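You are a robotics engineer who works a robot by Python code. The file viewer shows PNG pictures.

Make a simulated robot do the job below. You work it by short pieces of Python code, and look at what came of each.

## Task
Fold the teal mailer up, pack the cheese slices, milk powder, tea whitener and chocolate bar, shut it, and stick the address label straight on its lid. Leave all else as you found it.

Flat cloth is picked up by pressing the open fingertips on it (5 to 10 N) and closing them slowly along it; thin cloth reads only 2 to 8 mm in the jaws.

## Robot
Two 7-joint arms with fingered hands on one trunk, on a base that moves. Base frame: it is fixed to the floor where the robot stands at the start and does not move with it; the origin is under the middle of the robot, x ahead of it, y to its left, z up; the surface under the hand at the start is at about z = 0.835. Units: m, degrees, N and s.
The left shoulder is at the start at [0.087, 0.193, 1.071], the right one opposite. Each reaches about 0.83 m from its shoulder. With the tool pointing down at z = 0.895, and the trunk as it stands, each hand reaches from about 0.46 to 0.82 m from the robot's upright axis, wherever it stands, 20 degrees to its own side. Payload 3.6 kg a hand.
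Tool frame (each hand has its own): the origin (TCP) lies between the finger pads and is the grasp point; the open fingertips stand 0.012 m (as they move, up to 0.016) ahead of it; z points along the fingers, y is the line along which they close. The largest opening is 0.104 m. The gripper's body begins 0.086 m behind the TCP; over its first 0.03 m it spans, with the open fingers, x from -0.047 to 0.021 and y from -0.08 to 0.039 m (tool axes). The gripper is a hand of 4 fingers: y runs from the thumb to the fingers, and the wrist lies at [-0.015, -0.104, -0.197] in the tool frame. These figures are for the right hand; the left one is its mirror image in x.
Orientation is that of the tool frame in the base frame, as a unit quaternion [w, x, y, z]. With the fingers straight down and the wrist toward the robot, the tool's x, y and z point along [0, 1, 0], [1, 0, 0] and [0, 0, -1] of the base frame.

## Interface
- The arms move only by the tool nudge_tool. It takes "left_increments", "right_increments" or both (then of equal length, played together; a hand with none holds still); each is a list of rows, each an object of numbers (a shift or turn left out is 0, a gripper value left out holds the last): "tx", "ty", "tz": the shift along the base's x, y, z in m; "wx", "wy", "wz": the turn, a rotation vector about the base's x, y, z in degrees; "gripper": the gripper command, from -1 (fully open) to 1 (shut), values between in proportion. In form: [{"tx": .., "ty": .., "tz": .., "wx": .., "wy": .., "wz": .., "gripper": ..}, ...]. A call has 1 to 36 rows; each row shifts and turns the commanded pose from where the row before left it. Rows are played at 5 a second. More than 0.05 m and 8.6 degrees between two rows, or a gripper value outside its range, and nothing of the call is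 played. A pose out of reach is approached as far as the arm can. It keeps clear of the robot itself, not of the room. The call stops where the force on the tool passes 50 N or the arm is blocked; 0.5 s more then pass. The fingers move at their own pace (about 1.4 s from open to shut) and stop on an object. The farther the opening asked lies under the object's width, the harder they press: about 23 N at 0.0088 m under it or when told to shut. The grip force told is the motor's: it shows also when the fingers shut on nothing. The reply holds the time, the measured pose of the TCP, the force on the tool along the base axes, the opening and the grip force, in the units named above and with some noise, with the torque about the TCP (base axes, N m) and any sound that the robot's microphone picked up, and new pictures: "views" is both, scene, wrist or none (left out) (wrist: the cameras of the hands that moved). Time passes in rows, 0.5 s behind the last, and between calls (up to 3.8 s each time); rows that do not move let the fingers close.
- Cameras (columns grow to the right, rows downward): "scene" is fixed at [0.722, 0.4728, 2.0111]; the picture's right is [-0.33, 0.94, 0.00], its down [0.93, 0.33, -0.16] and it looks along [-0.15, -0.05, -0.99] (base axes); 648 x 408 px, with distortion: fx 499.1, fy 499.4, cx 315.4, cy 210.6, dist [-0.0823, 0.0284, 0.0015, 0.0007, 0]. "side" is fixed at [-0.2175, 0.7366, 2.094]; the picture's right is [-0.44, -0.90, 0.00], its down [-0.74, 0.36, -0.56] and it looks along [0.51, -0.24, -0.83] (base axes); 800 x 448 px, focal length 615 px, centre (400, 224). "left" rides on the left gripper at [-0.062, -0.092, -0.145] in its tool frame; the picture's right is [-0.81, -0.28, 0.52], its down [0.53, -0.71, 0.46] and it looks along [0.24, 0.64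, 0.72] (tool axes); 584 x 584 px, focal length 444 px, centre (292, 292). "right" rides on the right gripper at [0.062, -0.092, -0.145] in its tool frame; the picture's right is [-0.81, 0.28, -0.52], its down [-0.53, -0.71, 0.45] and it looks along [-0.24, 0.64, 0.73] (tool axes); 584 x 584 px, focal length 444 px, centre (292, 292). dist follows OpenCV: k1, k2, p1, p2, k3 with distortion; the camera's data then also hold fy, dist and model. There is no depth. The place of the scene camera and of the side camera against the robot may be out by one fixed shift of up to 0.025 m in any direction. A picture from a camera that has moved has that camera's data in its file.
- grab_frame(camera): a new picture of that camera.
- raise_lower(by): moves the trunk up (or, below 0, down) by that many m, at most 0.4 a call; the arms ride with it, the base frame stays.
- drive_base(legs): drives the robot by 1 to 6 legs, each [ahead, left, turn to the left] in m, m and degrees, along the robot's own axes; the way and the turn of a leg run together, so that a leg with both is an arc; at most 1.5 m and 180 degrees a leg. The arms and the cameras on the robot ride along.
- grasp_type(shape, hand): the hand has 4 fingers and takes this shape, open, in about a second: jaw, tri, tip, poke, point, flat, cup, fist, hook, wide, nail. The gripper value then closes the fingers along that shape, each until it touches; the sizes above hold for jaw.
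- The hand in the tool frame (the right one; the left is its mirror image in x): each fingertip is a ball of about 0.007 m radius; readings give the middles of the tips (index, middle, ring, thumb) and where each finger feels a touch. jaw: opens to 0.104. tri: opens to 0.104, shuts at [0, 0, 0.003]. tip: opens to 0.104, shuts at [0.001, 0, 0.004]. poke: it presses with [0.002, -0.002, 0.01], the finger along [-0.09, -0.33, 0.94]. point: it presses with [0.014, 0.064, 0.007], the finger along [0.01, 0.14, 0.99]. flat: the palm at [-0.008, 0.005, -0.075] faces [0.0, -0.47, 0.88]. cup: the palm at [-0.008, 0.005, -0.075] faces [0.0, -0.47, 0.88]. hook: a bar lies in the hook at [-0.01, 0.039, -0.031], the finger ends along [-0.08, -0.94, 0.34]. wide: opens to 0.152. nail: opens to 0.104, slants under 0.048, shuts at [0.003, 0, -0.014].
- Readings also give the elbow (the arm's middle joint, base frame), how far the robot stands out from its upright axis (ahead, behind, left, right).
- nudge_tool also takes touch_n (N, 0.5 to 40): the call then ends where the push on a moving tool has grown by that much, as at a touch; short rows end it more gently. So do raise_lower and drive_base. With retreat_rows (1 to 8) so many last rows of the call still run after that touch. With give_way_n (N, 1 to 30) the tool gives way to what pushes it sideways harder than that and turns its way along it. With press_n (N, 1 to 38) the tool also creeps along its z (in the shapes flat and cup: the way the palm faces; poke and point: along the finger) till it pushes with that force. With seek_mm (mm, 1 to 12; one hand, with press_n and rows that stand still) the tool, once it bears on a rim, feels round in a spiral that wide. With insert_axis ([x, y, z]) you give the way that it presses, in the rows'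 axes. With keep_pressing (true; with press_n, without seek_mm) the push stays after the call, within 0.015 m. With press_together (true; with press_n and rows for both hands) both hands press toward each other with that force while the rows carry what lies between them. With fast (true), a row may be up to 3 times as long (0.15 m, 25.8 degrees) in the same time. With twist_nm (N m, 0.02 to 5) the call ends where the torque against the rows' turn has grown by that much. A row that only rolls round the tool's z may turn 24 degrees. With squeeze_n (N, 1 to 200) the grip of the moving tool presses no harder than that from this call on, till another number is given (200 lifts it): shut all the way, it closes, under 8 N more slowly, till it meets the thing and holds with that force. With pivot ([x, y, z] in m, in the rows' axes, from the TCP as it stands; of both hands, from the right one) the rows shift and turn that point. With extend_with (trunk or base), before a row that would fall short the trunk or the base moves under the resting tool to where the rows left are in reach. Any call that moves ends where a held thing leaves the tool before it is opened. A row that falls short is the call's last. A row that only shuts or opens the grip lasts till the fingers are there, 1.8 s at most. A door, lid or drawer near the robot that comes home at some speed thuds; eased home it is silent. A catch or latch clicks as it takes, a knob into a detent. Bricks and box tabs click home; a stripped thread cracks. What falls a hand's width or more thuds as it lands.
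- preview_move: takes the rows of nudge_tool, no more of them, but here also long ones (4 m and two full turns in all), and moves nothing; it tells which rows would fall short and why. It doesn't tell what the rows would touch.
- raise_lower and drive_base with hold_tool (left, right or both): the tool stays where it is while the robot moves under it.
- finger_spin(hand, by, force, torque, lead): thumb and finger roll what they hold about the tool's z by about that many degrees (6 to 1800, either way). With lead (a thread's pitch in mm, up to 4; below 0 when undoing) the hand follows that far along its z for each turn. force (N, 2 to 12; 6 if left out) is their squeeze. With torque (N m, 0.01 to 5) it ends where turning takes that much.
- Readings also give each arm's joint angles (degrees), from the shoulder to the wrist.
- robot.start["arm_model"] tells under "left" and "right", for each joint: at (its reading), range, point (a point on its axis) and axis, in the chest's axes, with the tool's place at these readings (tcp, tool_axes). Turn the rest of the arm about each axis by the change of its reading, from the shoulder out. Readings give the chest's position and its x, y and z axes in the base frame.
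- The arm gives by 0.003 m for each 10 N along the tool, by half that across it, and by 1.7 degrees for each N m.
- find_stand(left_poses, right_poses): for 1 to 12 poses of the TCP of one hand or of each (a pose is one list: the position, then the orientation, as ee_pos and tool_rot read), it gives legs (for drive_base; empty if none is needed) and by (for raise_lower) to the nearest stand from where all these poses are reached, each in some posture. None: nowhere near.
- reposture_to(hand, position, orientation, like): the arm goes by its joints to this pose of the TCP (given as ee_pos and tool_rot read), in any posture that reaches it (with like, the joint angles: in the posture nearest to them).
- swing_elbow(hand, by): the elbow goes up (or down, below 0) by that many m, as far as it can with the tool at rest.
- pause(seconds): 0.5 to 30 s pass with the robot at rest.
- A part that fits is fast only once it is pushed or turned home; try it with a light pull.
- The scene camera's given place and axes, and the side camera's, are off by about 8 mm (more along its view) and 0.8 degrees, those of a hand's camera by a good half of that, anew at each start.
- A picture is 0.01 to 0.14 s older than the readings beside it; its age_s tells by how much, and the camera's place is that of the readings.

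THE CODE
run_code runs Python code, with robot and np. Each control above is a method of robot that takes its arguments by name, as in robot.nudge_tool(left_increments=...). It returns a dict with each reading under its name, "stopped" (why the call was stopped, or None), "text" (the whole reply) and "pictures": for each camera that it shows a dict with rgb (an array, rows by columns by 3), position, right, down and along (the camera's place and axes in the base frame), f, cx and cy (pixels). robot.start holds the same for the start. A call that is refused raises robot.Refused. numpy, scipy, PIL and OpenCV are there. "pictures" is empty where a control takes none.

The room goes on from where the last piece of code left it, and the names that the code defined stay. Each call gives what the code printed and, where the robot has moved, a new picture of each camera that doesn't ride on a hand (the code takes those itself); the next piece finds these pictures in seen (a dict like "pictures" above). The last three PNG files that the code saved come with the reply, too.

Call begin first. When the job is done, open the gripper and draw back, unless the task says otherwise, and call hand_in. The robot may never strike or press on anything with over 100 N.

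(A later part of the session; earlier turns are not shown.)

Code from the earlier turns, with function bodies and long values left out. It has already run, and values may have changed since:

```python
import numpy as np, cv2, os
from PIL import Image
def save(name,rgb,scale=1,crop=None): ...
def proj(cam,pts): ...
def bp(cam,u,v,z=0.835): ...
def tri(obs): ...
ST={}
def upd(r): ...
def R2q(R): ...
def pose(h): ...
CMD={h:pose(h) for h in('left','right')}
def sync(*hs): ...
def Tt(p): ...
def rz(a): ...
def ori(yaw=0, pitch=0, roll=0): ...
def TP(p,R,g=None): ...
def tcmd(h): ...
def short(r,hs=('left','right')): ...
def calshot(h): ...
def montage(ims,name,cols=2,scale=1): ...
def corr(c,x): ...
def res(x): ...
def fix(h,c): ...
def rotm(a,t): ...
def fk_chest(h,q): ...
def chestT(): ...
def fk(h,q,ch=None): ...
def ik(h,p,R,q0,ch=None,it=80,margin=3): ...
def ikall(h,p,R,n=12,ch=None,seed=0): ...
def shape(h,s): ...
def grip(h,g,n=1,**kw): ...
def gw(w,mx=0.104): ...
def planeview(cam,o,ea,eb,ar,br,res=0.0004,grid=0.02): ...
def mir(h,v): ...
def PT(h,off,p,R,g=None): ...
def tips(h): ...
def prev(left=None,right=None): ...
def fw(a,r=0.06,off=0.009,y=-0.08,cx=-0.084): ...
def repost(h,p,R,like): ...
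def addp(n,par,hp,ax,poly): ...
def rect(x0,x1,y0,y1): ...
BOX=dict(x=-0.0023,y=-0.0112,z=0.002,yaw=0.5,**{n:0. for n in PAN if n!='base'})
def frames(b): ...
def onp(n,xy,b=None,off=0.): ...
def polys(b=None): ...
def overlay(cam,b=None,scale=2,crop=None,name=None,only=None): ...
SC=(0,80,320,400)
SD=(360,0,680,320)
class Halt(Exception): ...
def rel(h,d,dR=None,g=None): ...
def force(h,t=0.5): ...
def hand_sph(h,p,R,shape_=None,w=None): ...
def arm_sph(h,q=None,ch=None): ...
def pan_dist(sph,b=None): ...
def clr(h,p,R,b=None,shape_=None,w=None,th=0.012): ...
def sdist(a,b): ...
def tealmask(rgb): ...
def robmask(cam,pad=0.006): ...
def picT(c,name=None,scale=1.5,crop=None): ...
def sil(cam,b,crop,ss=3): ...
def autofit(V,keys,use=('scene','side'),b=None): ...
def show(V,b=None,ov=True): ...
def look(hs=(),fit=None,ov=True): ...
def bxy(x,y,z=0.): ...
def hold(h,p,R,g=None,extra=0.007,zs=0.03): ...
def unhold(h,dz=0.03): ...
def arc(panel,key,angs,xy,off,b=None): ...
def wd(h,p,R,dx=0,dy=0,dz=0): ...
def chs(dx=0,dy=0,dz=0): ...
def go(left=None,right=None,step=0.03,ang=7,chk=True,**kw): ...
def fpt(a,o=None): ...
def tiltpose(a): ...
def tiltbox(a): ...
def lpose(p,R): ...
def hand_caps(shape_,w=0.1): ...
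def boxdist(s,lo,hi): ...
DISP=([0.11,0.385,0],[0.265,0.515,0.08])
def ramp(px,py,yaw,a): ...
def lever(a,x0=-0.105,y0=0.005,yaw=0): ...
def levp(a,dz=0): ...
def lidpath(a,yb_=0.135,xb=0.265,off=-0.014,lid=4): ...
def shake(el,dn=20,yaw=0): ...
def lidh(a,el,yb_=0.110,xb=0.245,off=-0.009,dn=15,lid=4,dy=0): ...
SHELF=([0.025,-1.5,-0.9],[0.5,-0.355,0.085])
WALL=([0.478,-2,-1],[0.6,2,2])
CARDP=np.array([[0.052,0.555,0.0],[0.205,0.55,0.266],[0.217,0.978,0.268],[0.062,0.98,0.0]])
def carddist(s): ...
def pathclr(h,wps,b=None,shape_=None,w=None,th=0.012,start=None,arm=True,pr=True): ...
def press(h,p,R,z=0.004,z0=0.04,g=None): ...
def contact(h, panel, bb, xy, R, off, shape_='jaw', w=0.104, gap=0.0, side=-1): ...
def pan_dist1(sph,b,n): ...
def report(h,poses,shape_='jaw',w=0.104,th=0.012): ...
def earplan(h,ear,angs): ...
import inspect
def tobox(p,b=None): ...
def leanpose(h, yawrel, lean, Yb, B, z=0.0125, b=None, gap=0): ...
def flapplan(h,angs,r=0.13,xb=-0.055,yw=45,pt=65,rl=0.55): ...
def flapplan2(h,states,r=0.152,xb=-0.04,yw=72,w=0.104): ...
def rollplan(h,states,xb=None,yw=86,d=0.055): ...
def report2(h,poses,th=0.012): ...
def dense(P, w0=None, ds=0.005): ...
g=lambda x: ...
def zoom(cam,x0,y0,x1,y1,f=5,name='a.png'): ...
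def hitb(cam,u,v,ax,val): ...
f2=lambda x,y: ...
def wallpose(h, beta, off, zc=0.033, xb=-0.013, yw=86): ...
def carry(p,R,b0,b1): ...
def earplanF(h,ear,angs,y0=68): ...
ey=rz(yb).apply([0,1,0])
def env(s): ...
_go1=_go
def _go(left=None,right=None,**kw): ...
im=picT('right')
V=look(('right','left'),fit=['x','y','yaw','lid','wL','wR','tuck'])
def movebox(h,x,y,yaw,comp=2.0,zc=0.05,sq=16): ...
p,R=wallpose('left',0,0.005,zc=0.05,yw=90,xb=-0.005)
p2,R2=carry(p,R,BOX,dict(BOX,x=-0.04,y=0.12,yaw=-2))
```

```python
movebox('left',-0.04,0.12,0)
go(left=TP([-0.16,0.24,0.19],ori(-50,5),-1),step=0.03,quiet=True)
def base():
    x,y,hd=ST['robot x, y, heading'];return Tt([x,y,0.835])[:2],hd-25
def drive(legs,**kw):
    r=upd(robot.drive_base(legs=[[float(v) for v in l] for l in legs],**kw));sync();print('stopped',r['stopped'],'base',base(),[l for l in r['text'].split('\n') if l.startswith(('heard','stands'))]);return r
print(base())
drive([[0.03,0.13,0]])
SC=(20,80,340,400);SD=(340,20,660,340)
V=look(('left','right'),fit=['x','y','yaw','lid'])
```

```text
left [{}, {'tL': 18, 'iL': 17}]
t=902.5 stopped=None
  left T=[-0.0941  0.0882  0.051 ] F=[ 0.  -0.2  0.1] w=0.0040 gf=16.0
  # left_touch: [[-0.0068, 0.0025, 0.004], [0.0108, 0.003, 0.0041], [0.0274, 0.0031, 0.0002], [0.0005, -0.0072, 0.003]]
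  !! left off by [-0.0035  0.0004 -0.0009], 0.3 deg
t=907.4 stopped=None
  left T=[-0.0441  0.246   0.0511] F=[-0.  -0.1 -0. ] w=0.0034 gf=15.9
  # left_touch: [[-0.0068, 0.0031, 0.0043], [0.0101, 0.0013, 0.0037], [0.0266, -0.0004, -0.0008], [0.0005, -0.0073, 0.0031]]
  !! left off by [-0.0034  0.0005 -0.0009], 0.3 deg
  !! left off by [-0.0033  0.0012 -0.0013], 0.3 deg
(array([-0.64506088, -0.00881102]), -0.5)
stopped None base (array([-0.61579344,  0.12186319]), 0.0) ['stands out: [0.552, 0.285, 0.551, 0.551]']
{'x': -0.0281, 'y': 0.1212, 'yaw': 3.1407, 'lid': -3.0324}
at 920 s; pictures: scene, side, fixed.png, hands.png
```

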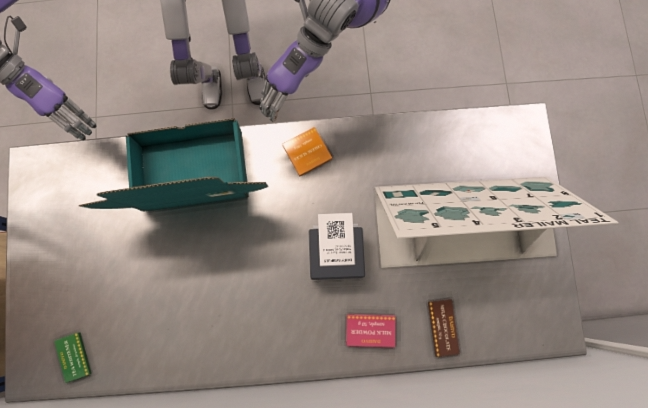

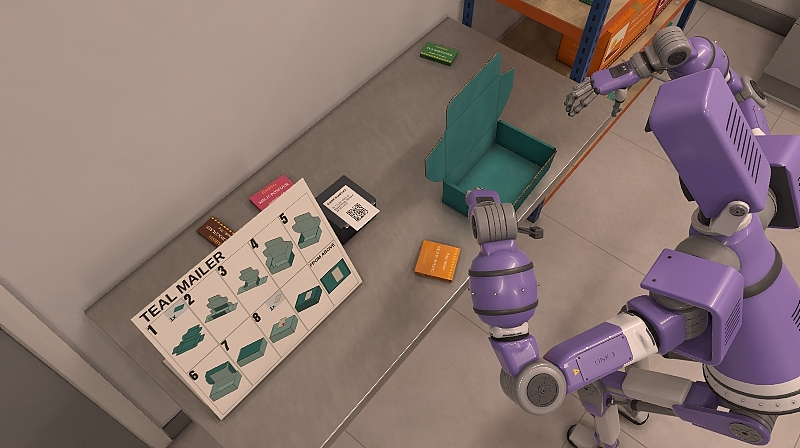

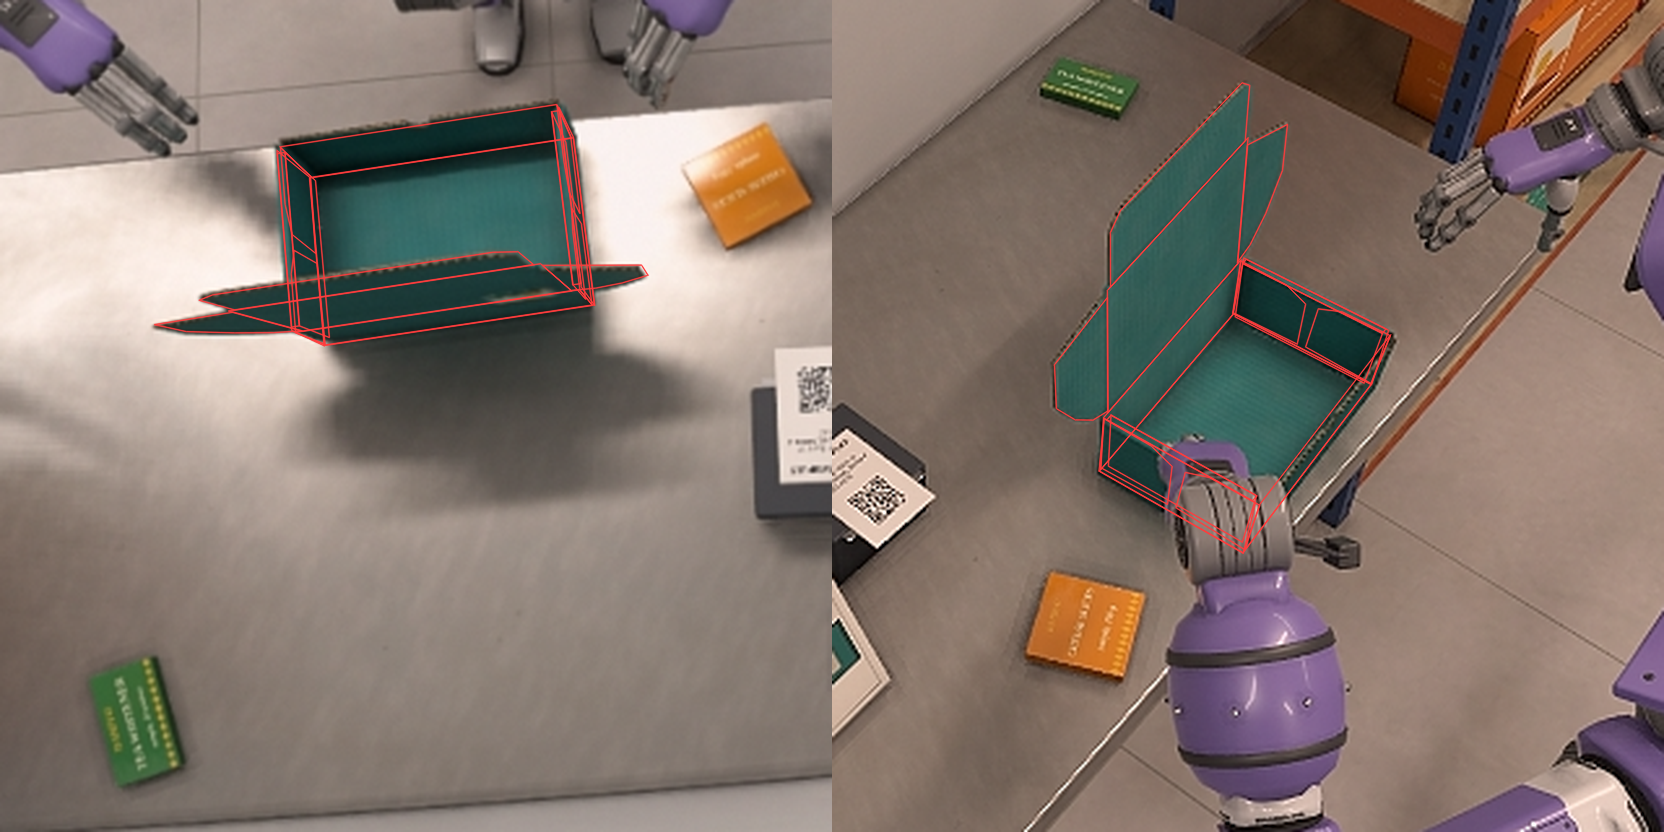

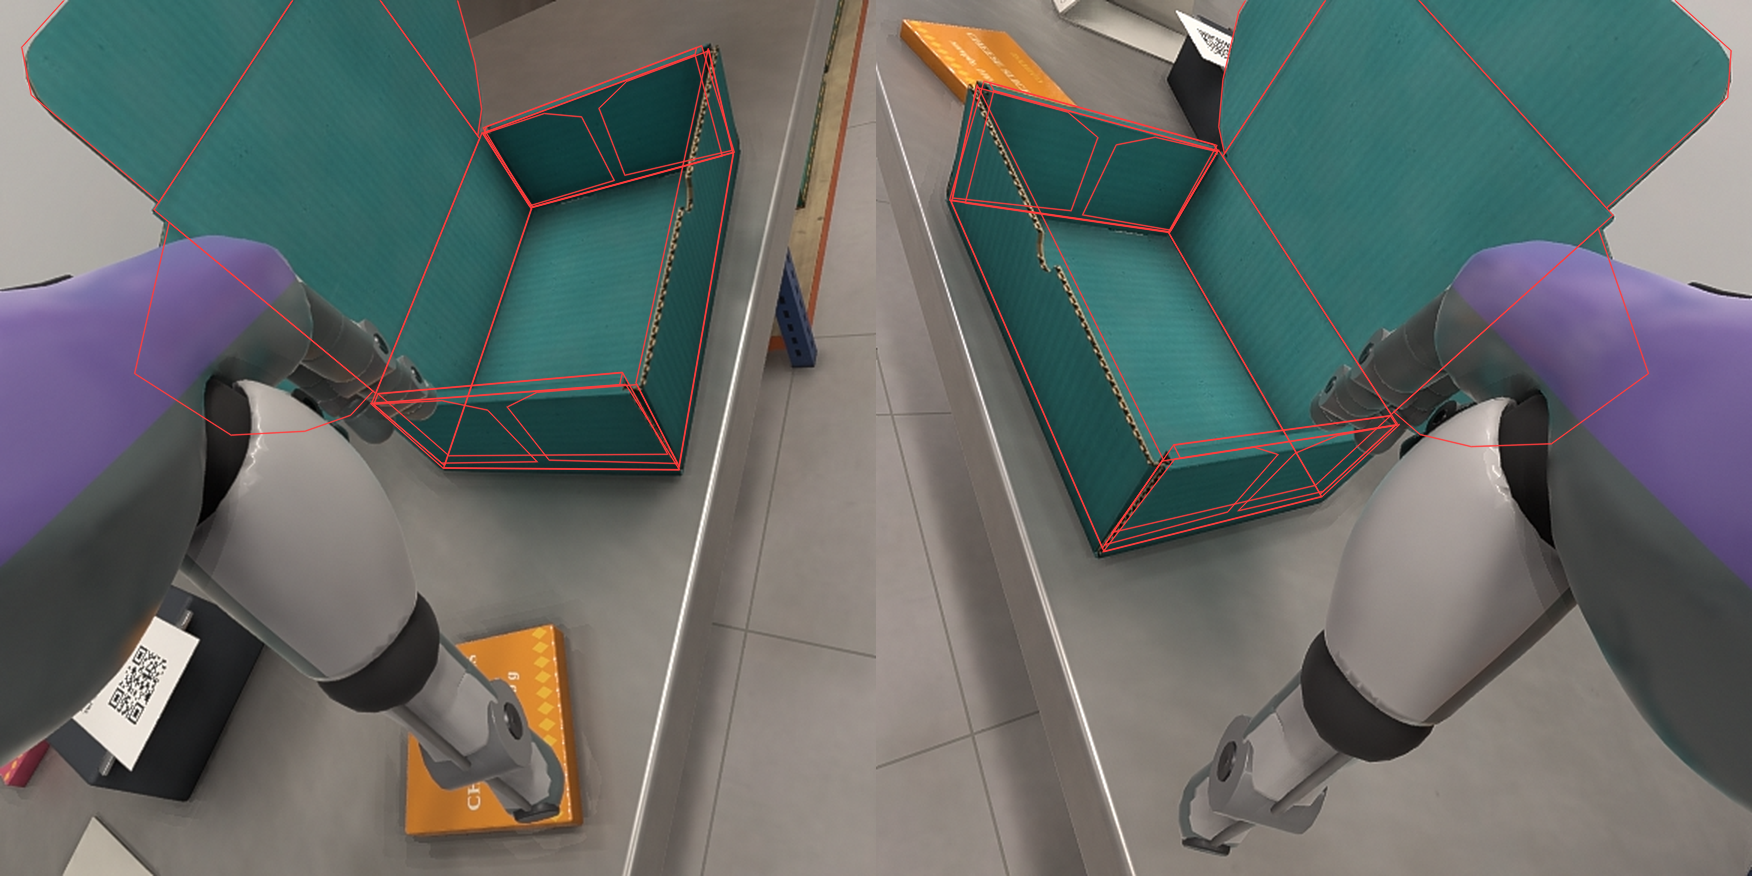

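```python
from scipy.optimize import minimize
def cub(q):
    x,y,yaw,L,Wd,H=q[:6];z0=q[6] if len(q)>6 else 0.001
    c=np.array([[a*L/2,b*Wd/2,z0+h] for h in(H,0) for a,b in((1,1),(1,-1),(-1,-1),(-1,1))])
    return rz(yaw).apply(c)+[x,y,0]
def drawcub(cam,q,f=6,pad=18):
    uv=proj(cam,cub(q));x0,y0=np.floor(uv.min(0)-pad).astype(int);x1,y1=np.ceil(uv.max(0)+pad).astype(int)
    x0=max(x0,0);y0=max(y0,0);im=cam['rgb'][y0:y1,x0:x1]
    if im.size==0: return np.zeros((500,10,3),np.uint8)
    f=500/im.shape[0];im=cv2.resize(im,None,fx=f,fy=f,interpolation=cv2.INTER_CUBIC)[:500].copy()
    P=((uv-[x0,y0]+.5)*f-.5)
    for i in range(4):
        for a,b in((i,(i+1)%4),(4+i,4+(i+1)%4),(i,4+i)): cv2.line(im,tuple((P[a]*16).astype(int)),tuple((P[b]*16).astype(int)),(0,255,255),1,cv2.LINE_AA,4)
    if im.shape[0]<500: im=np.vstack([im,np.zeros((500-im.shape[0],im.shape[1],3),np.uint8)])
    return im
def chroma(cam):
    lab=cv2.cvtColor(cam['rgb'],cv2.COLOR_RGB2LAB).astype(np.float32);return lab
def fitcub(cams,q0,free=(0,1,2,3,4,5),it=8,rng=5):
    # match the silhouette edge to the strongest colour step along its normal (robust)
    q=np.array(q0,float);labs=[cv2.GaussianBlur(chroma(c),(0,0),0.6) for c in cams]
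    from scipy.optimize import least_squares
    for k in range(it):
        obs=[];C=cub(q)
        for cam,lab in zip(cams,labs):
            uv=proj(cam,C);hull=cv2.convexHull(uv.astype(np.float32),returnPoints=False).ravel();cen=uv.mean(0)
            for a,b in zip(hull,np.roll(hull,-1)):
                d=uv[b]-uv[a];l=np.linalg.norm(d)
                if l<4: continue
                n=np.array([d[1],-d[0]])/l;n*=np.sign(n@((uv[a]+uv[b])/2-cen))
                for t in np.linspace(0.15,0.85,int(np.clip(l/4,2,12))):
                    p=uv[a]+d*t;r_=rng*(1 if k<it-3 else 0.5)*(2 if cam['rgb'].shape[0]>500 else 1);s=np.arange(-r_,r_+.01,0.25);pts=(p+s[:,None]*n).astype(np.float32)
                    if pts.min()<1 or pts[:,0].max()>lab.shape[1]-2 or pts[:,1].max()>lab.shape[0]-2: continue
                    v=cv2.remap(lab,pts[:,0:1],pts[:,1:2],cv2.INTER_LINEAR)[:,0];ch=np.hypot(v[:,1]-130,v[:,2]-131)
                    gr=-np.convolve(np.gradient(ch),np.ones(5)/5,'same')*4
                    if gr.max()<3 or ch[-1]>14: continue
                    obs.append((cam,a,b,t,n,p+s[gr.argmax()]*n))
        fr=list(free);sc=np.array([1e-3,1e-3,1,1e-3,1e-3,1e-3,1e-3])[fr]
        def f(x):
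            qq=q.copy();qq[fr]+=x*sc;C=cub(qq);U={id(c):proj(c,C) for c in cams}
            return np.array([n@(U[id(c)][a]*(1-t)+U[id(c)][b]*t-m) for c,a,b,t,n,m in obs]+list(0.02*x))
        s=least_squares(f,np.zeros(len(fr)),loss='cauchy',f_scale=0.7);q[fr]+=s.x*sc
    print(q.round(4),len(obs),'med px',np.median(np.abs(f(np.zeros(len(fr))))).round(2));return q
def showcub(cams,q,name='a.png'): Image.fromarray(np.hstack([drawcub(c,q) for c in cams])).save(name)
IT={}
IT['cheese']=fitcub([V['scene'],V['side'],V['left'],V['right']],[-0.049,0.404,24,0.088,0.088,0.016]);showcub([V['scene'],V['side'],V['left']],IT['cheese'])
IT['tea']=fitcub([V['scene'],V['side']],[0.385,-0.183,12,0.10,0.06,0.018]);showcub([V['scene'],V['side']],IT['tea'],'b.png')
for n,px in dict(milk=((347,314),(395,316),(394,347),(346,345)),choc=((428,302),(453,300),(459,355),(435,357))).items(): print(n,np.array([bp(V['scene'],u,v,0.015) for u,v in px]).round(3).tolist())
```

```text
[-5.18000e-02  4.02100e-01  2.37594e+01  8.97000e-02  8.86000e-02
  1.17000e-02] 148 med px 0.25
[ 3.85700e-01 -1.86200e-01  1.46628e+01  1.00300e-01  5.68000e-02
  1.05000e-02] 50 med px 0.18
milk [[0.342, 0.459, 0.015], [0.357, 0.568, 0.015], [0.426, 0.558, 0.015], [0.411, 0.45, 0.015]]
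choc [[0.333, 0.648, 0.015], [0.334, 0.706, 0.015], [0.458, 0.704, 0.015], [0.457, 0.648, 0.015]]
at 920 s; pictures: a.png, b.png
```

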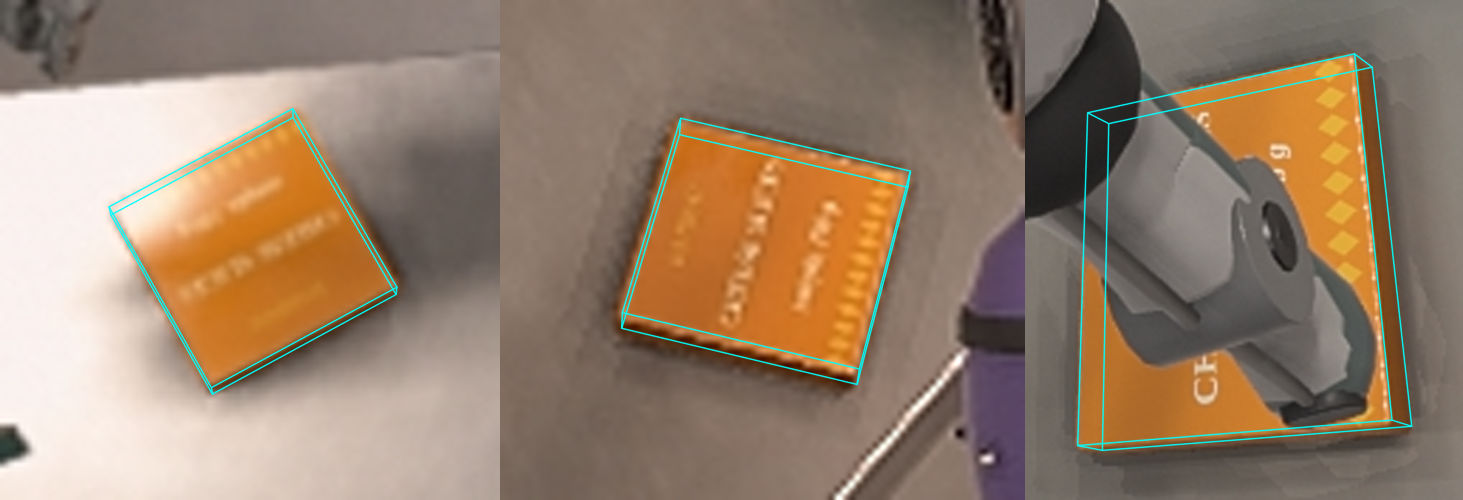

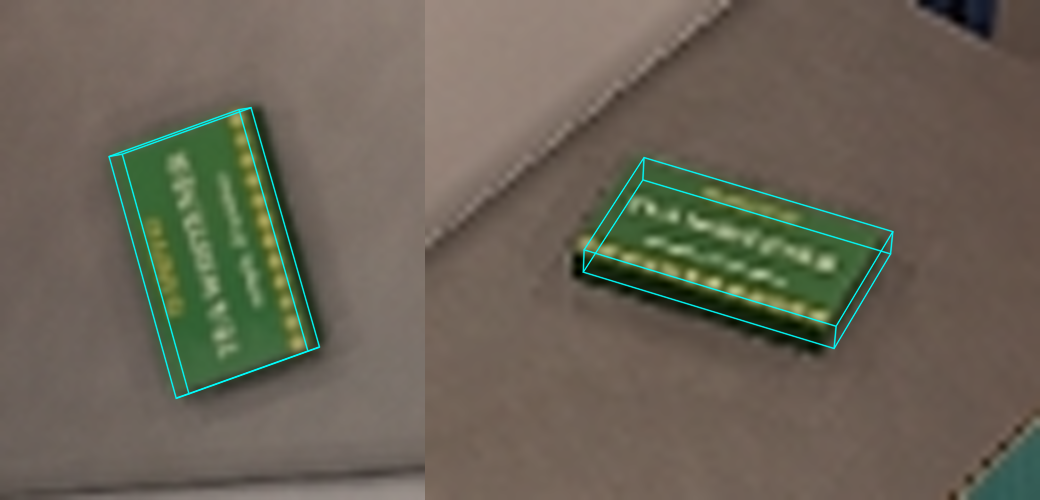

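```python
IT['milk']=fitcub([V['scene']],[0.384,0.509,-8,0.07,0.11,0.014],free=(0,1,2,3,4));IT['choc']=fitcub([V['scene']],[0.395,0.676,0,0.123,0.057,0.01],free=(0,1,2,3,4))
Image.fromarray(np.hstack([drawcub(V[c],IT[n]) for n in('milk','choc') for c in('scene','side')])).save('a.png')
print(np.round(CARDP,3),DISP,WALL,SHELF)
print('knee',tri([(V['scene'],247,67),(V['side'],622,350)]))
print('rknee',tri([(V['scene'],183,71),(V['side'],652,298)]))
print('ltoe',bp(V['scene'],256,103,-0.835),'rtoe',bp(V['scene'],212,108,-0.835),base())
print('table corners',[bp(V['scene'],u,v,0.001).round(3) for u,v in((545,103),(586,354),(9,148),(7,404))])
save('b.png',V['side']['rgb'],2,(400,60,800,448))
def fs(h,p,R):
    pw,Rw,_=TP(p,R);r=robot.find_stand(**{h+'_poses':[[float(x) for x in pw]+R2q(Rw)]});return r['text']
print(fs('right',[0.385,-0.186,0.012],ori(105,0,0)))
print(fs('right',[0.384,0.509,0.012],ori(-8,0,0)))
```

```text
[ 0.3838  0.5095 -6.9971  0.0711  0.1102  0.014 ] 37 med px 0.02
[0.3943 0.6779 1.1771 0.1233 0.0511 0.01  ] 34 med px 0.08
[[0.052 0.555 0.   ]
 [0.205 0.55  0.266]
 [0.217 0.978 0.268]
 [0.062 0.98  0.   ]] ([0.11, 0.385, 0], [0.265, 0.515, 0.08]) ([0.478, -2, -1], [0.6, 2, 2]) ([0.025, -1.5, -0.9], [0.5, -0.355, 0.085])
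knee (array([-0.47620279,  0.20561499, -0.29310992]), [array([-11.8, -11.4]), array([-19.3,   4.5])])
rknee (array([-0.47643202,  0.00519548, -0.29425477]), [array([-10.,  -9.]), array([-14.8,   4.5])])
ltoe [-0.53089621  0.21054106 -0.835     ] rtoe [-0.52752162  0.02141056 -0.835     ] (array([-0.61579344,  0.12186319]), 0.0)
table corners [array([-1.250e-01,  1.012e+00,  1.000e-03]), array([4.900e-01, 1.006e+00, 1.000e-03]), array([-0.138, -0.345,  0.001]), array([ 0.481, -0.348,  0.001])]
legs: [[0.375, -0.225, 0.0], [0.0, 0.0, 30.0]]
by: 0.0
legs: [[0.375, 0.375, 0.0]]
by: 0.0
at 923 s; pictures: scene, side, b.png
```

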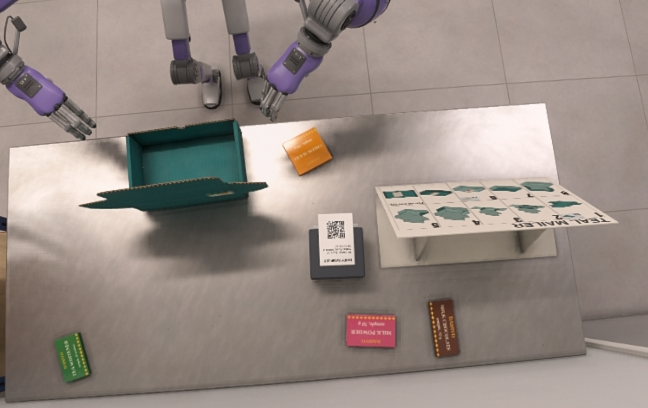

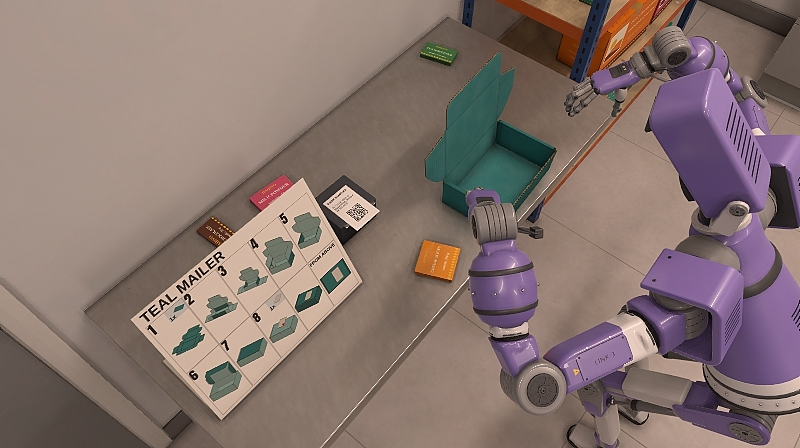

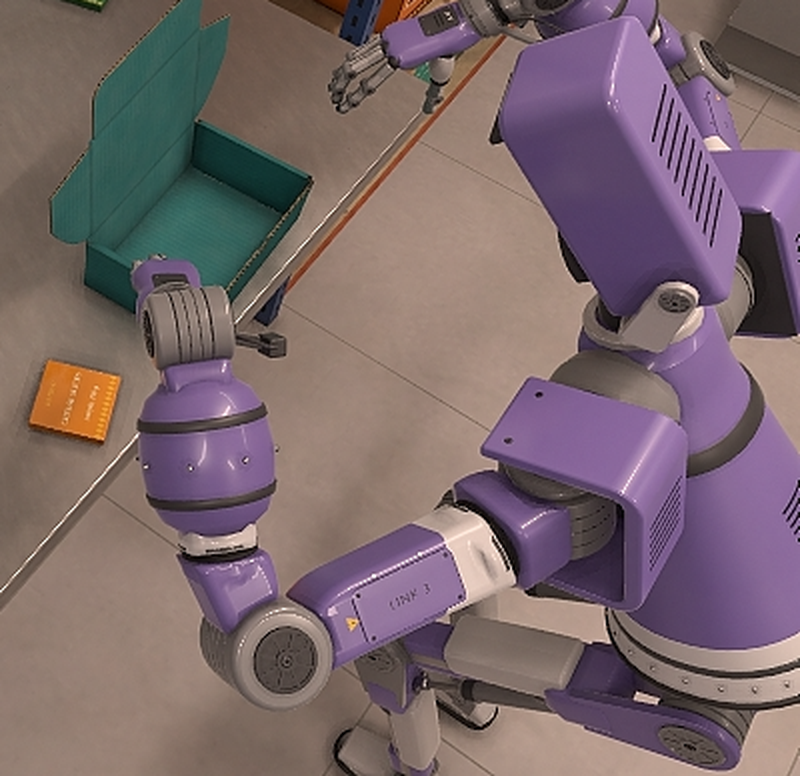

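```python
q=IT['cheese'];Rg=ori(q[2]-90);pg=np.array([q[0],q[1],0.045])-Rg.apply(mir('left',[-0.003,0,0]))
w=[TP(pg+[0,0,0.1],Rg,-1),TP(pg,Rg)]
pathclr('left',w,th=0.03);print(wd('left',pg,Rg))
go(left=w,step=0.025,still=2)
V=look(('left',),ov=False)
IT['cheese']=fitcub([V['side'],V['left']],IT['cheese'],free=(0,1,2),rng=3);showcub([V['left']],IT['cheese'])
print((rz(-q[2]).apply(tips('left')-[*IT['cheese'][:2],0])).round(4))
```

```text
left [{}, {'cheese': 9}]
(0.481, array([-0.08,  0.5 ,  0.24]))
t=927.1 stopped=None
  left T=[-0.0556  0.3996  0.0457] F=[ 0.5  0.3 -0.4] w=0.0978 gf=0.0
[-5.11000e-02  4.01900e-01  2.34551e+01  8.97000e-02  8.86000e-02
  1.17000e-02] 36 med px 0.46
[[-0.0112 -0.0574  0.0426]
 [ 0.0056 -0.0591  0.0416]
 [ 0.0214 -0.0597  0.0456]
 [-0.0055  0.0603  0.0446]]
at 929 s; pictures: scene, side, fixed.png, hands.png, a.png
```

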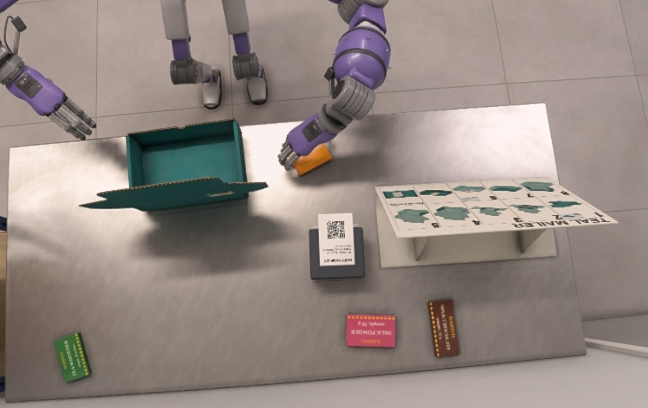

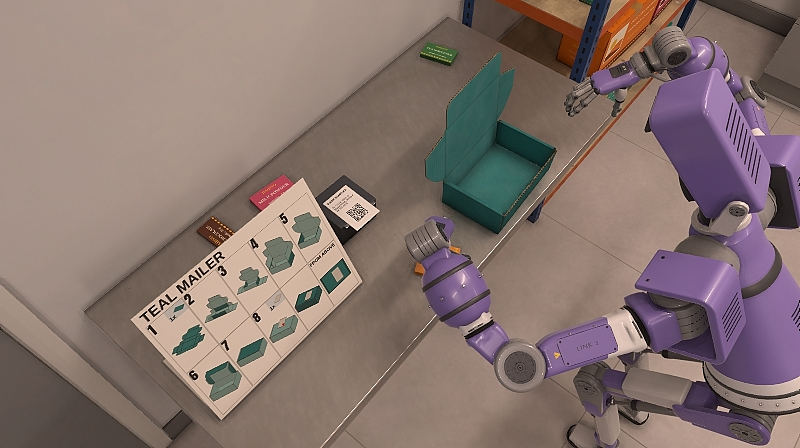

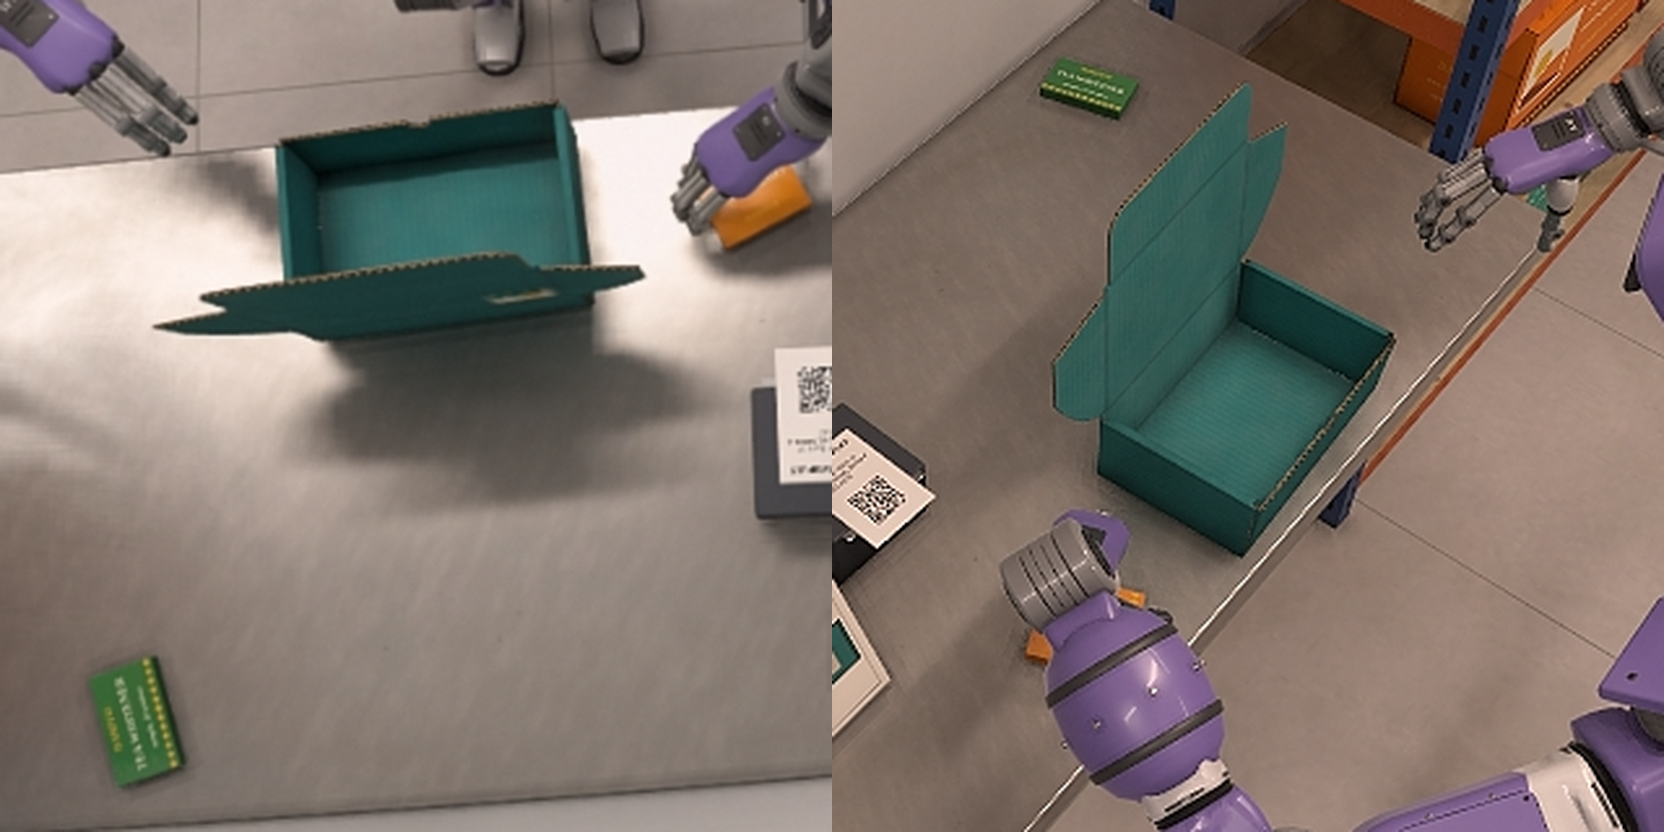

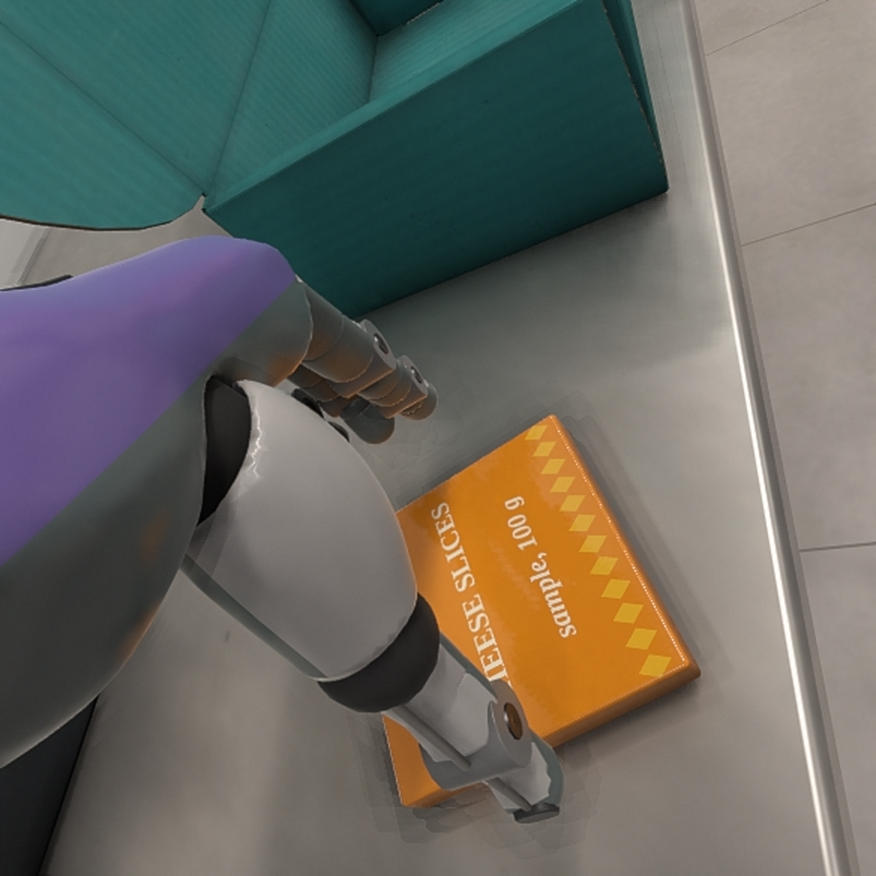

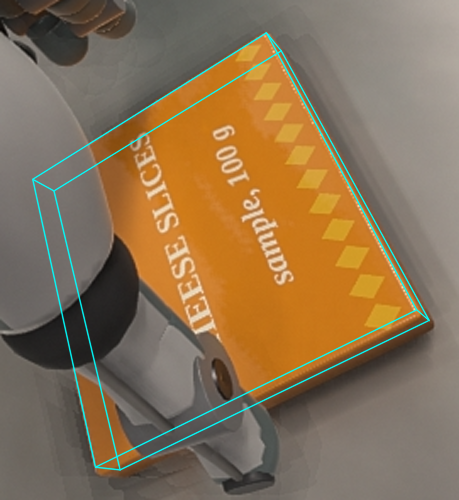

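```python
def grab(h,sq=10,up=0.0012,zt=0.004):
    p,R=tcmd(h)
    r=go(**{h:TP([p[0],p[1],zt],R)},step=0.003,touch_n=2.0)
    print('tips z',tips(h)[:,2].round(4))
    go(**{h:rel(h,[0,0,up])},quiet=True)
    go(**{h:rel(h,[0,0,0],g=1)},still=5,squeeze_n=sq)
    print('tips z',tips(h)[:,2].round(4))
go(left=rel('left',rz(q[2]).apply([0.003,0.0008,-0.018])),quiet=True,step=0.01)
grab('left',sq=11)
go(left=rel('left',[0,0,0.025]),step=0.006,still=3)
V=look(('left',),ov=False)
```

```text
t=934.7 stopped=stopped in row 7 (left hand): the force on the tool changed by as much as was asked; the commanded pose now lies on the row's line, as far along as the tool got
  left T=[-0.0521  0.4032  0.0114] F=[0.7 0.9 0.1] w=0.0978 gf=0.1
  # left_touch: [-, [0.0067, 0.0626, 0.012], -, -]
  # stopped in row 7 (left hand): the force on the tool changed by as much as was asked; the commanded pose now lies on the row's line, as far along as the tool got
tips z [0.0084 0.0075 0.0115 0.0101]
t=938.4 stopped=None
  left T=[-0.0509  0.401   0.0125] F=[-0.1  0.3  0. ] w=0.0897 gf=10.8
  # left_touch: [[-0.0062, 0.0427, -0.001], [0.0106, 0.0431, 0.0035], [0.028, 0.043, 0.0002], [-0.0002, -0.0469, 0.0002]]
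tips z [0.008  0.0084 0.0122 0.0094]
  !! left off by [ 0.0004 -0.0024 -0.002 ], 0.3 deg
t=941.0 stopped=None
  left T=[-0.0517  0.4008  0.0356] F=[ 0.3  0.2 -0.9] w=0.0889 gf=11.1
  # left_touch: [[-0.0062, 0.0443, -0.0011], [0.011, 0.0442, 0.0043], [0.0274, 0.044, -0.0003], [0.0014, -0.0458, -0.0001]]
at 943 s; pictures: scene, side, fixed.png, hands.png
```

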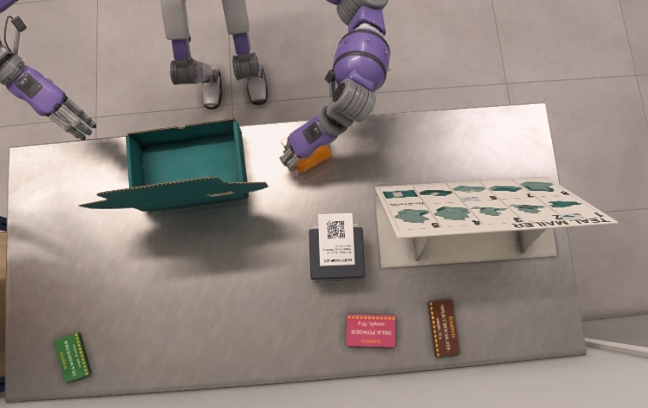

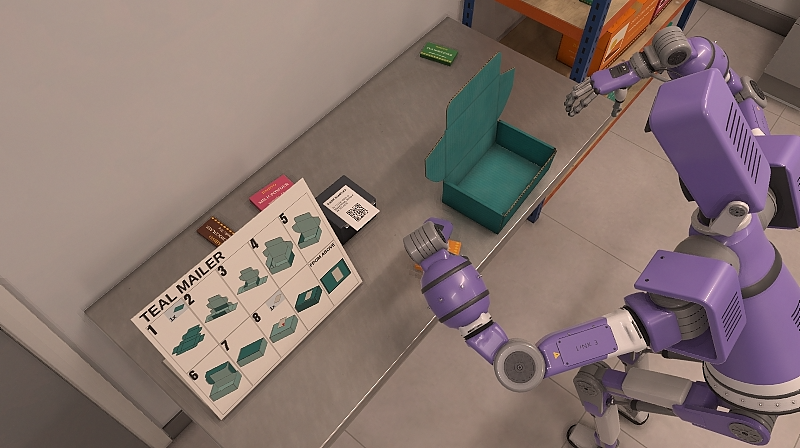

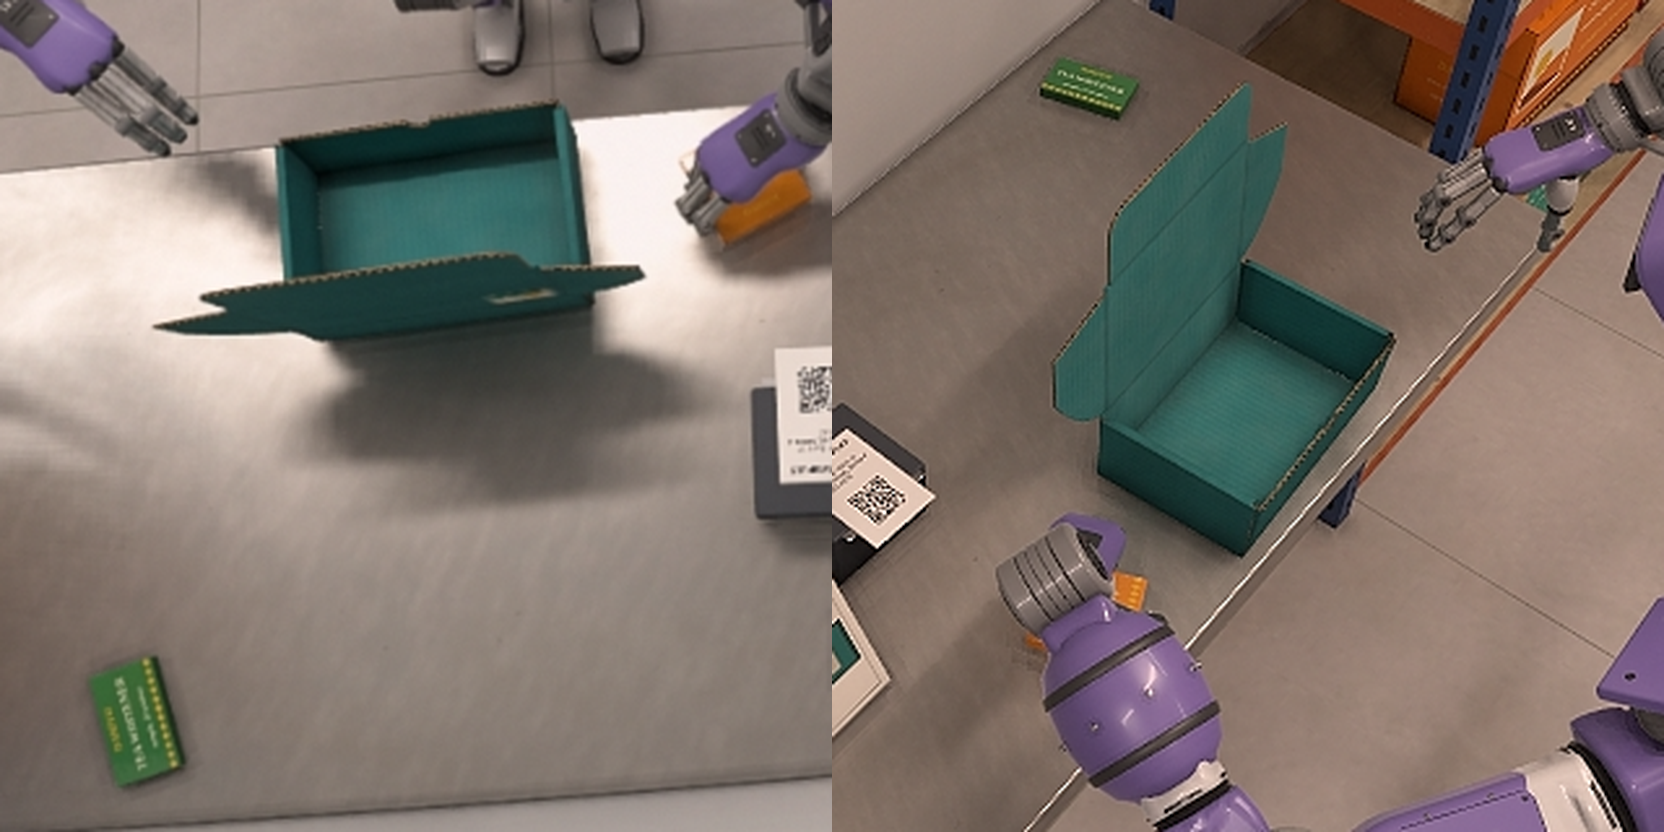

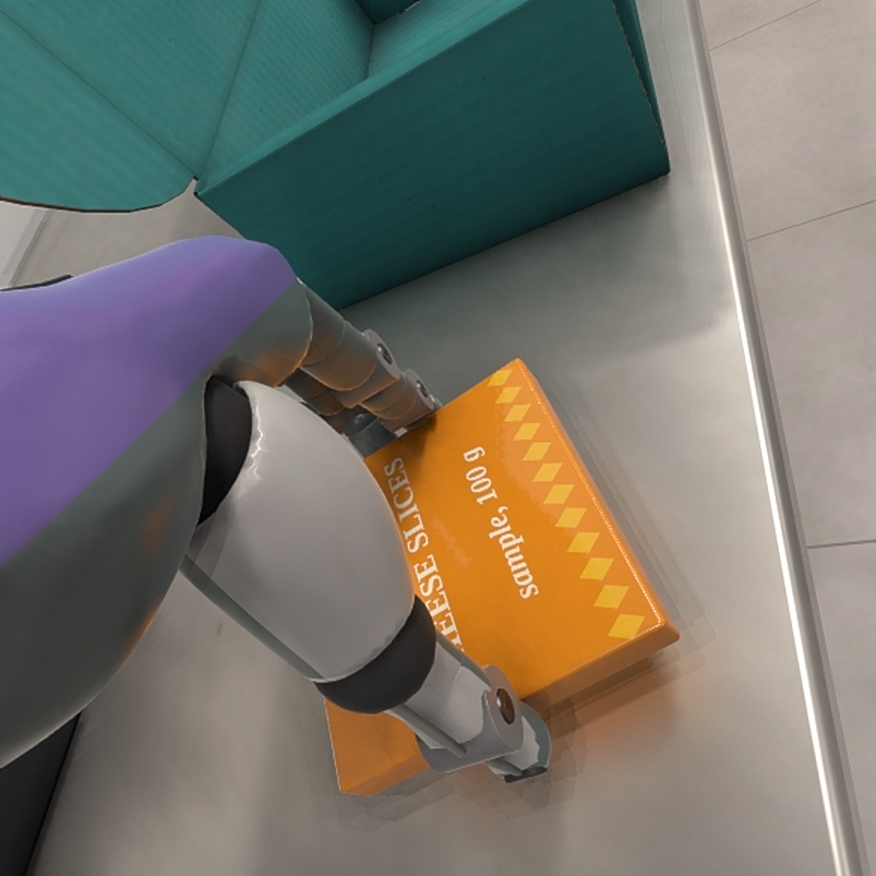

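```python
CHB=None
yb=BOX['yaw'];ex=rz(yb).apply([1,0,0]);ey=rz(yb).apply([0,1,0])
pc,Rc=tcmd('left');Rp_=ori(yb-90);pp=bxy(0.006,0.0,0.125)
w=[TP([pc[0],pc[1],0.125],Rc),TP(bxy(-0.008,0.12,0.125),ori(yb-85)),TP(pp,Rp_),TP([pp[0],pp[1],0.03],Rp_)]
r=pathclr('left',w,th=0.03)
if all(v>8 for d in r for v in d.values()):
    go(left=w,step=0.02,ang=5,still=1)
    r=go(left=TP([pp[0],pp[1],0.008],Rp_),step=0.003,touch_n=2.0)
    V=look(('left',),ov=False)
```

```text
left [{}, {'sL': 28, 'tL': 28, 'iL': 28}, {'sL': 29, 'tL': 29, 'iL': 29}, {'base': 16, 'table': 18}]
t=951.1 stopped=None
  left T=[-0.0211  0.1197  0.0295] F=[ 0.5 -0.1 -0.5] w=0.0914 gf=11.1
  # left_touch: [[-0.0055, 0.0441, -0.0011], [0.0109, 0.0445, 0.0045], [0.0271, 0.0444, 0.001], [0.0004, -0.0459, 0.0]]
t=953.6 stopped=stopped in row 7 (left hand): the force on the tool changed by as much as was asked; the commanded pose now lies on the row's line, as far along as the tool got
  left T=[-0.0224  0.1205  0.0164] F=[-0.1  0.6 -0.4] w=0.0882 gf=10.8
  # left_touch: [[-0.0071, 0.0453, -0.0016], [0.0107, 0.0442, 0.0039], [0.0263, 0.0437, 0.0018], [0.0012, -0.0459, 0.0007]]
  # stopped in row 7 (left hand): the force on the tool changed by as much as was asked; the commanded pose now lies on the row's line, as far along as the tool got
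at 955 s; pictures: scene, side, fixed.png, hands.png
```

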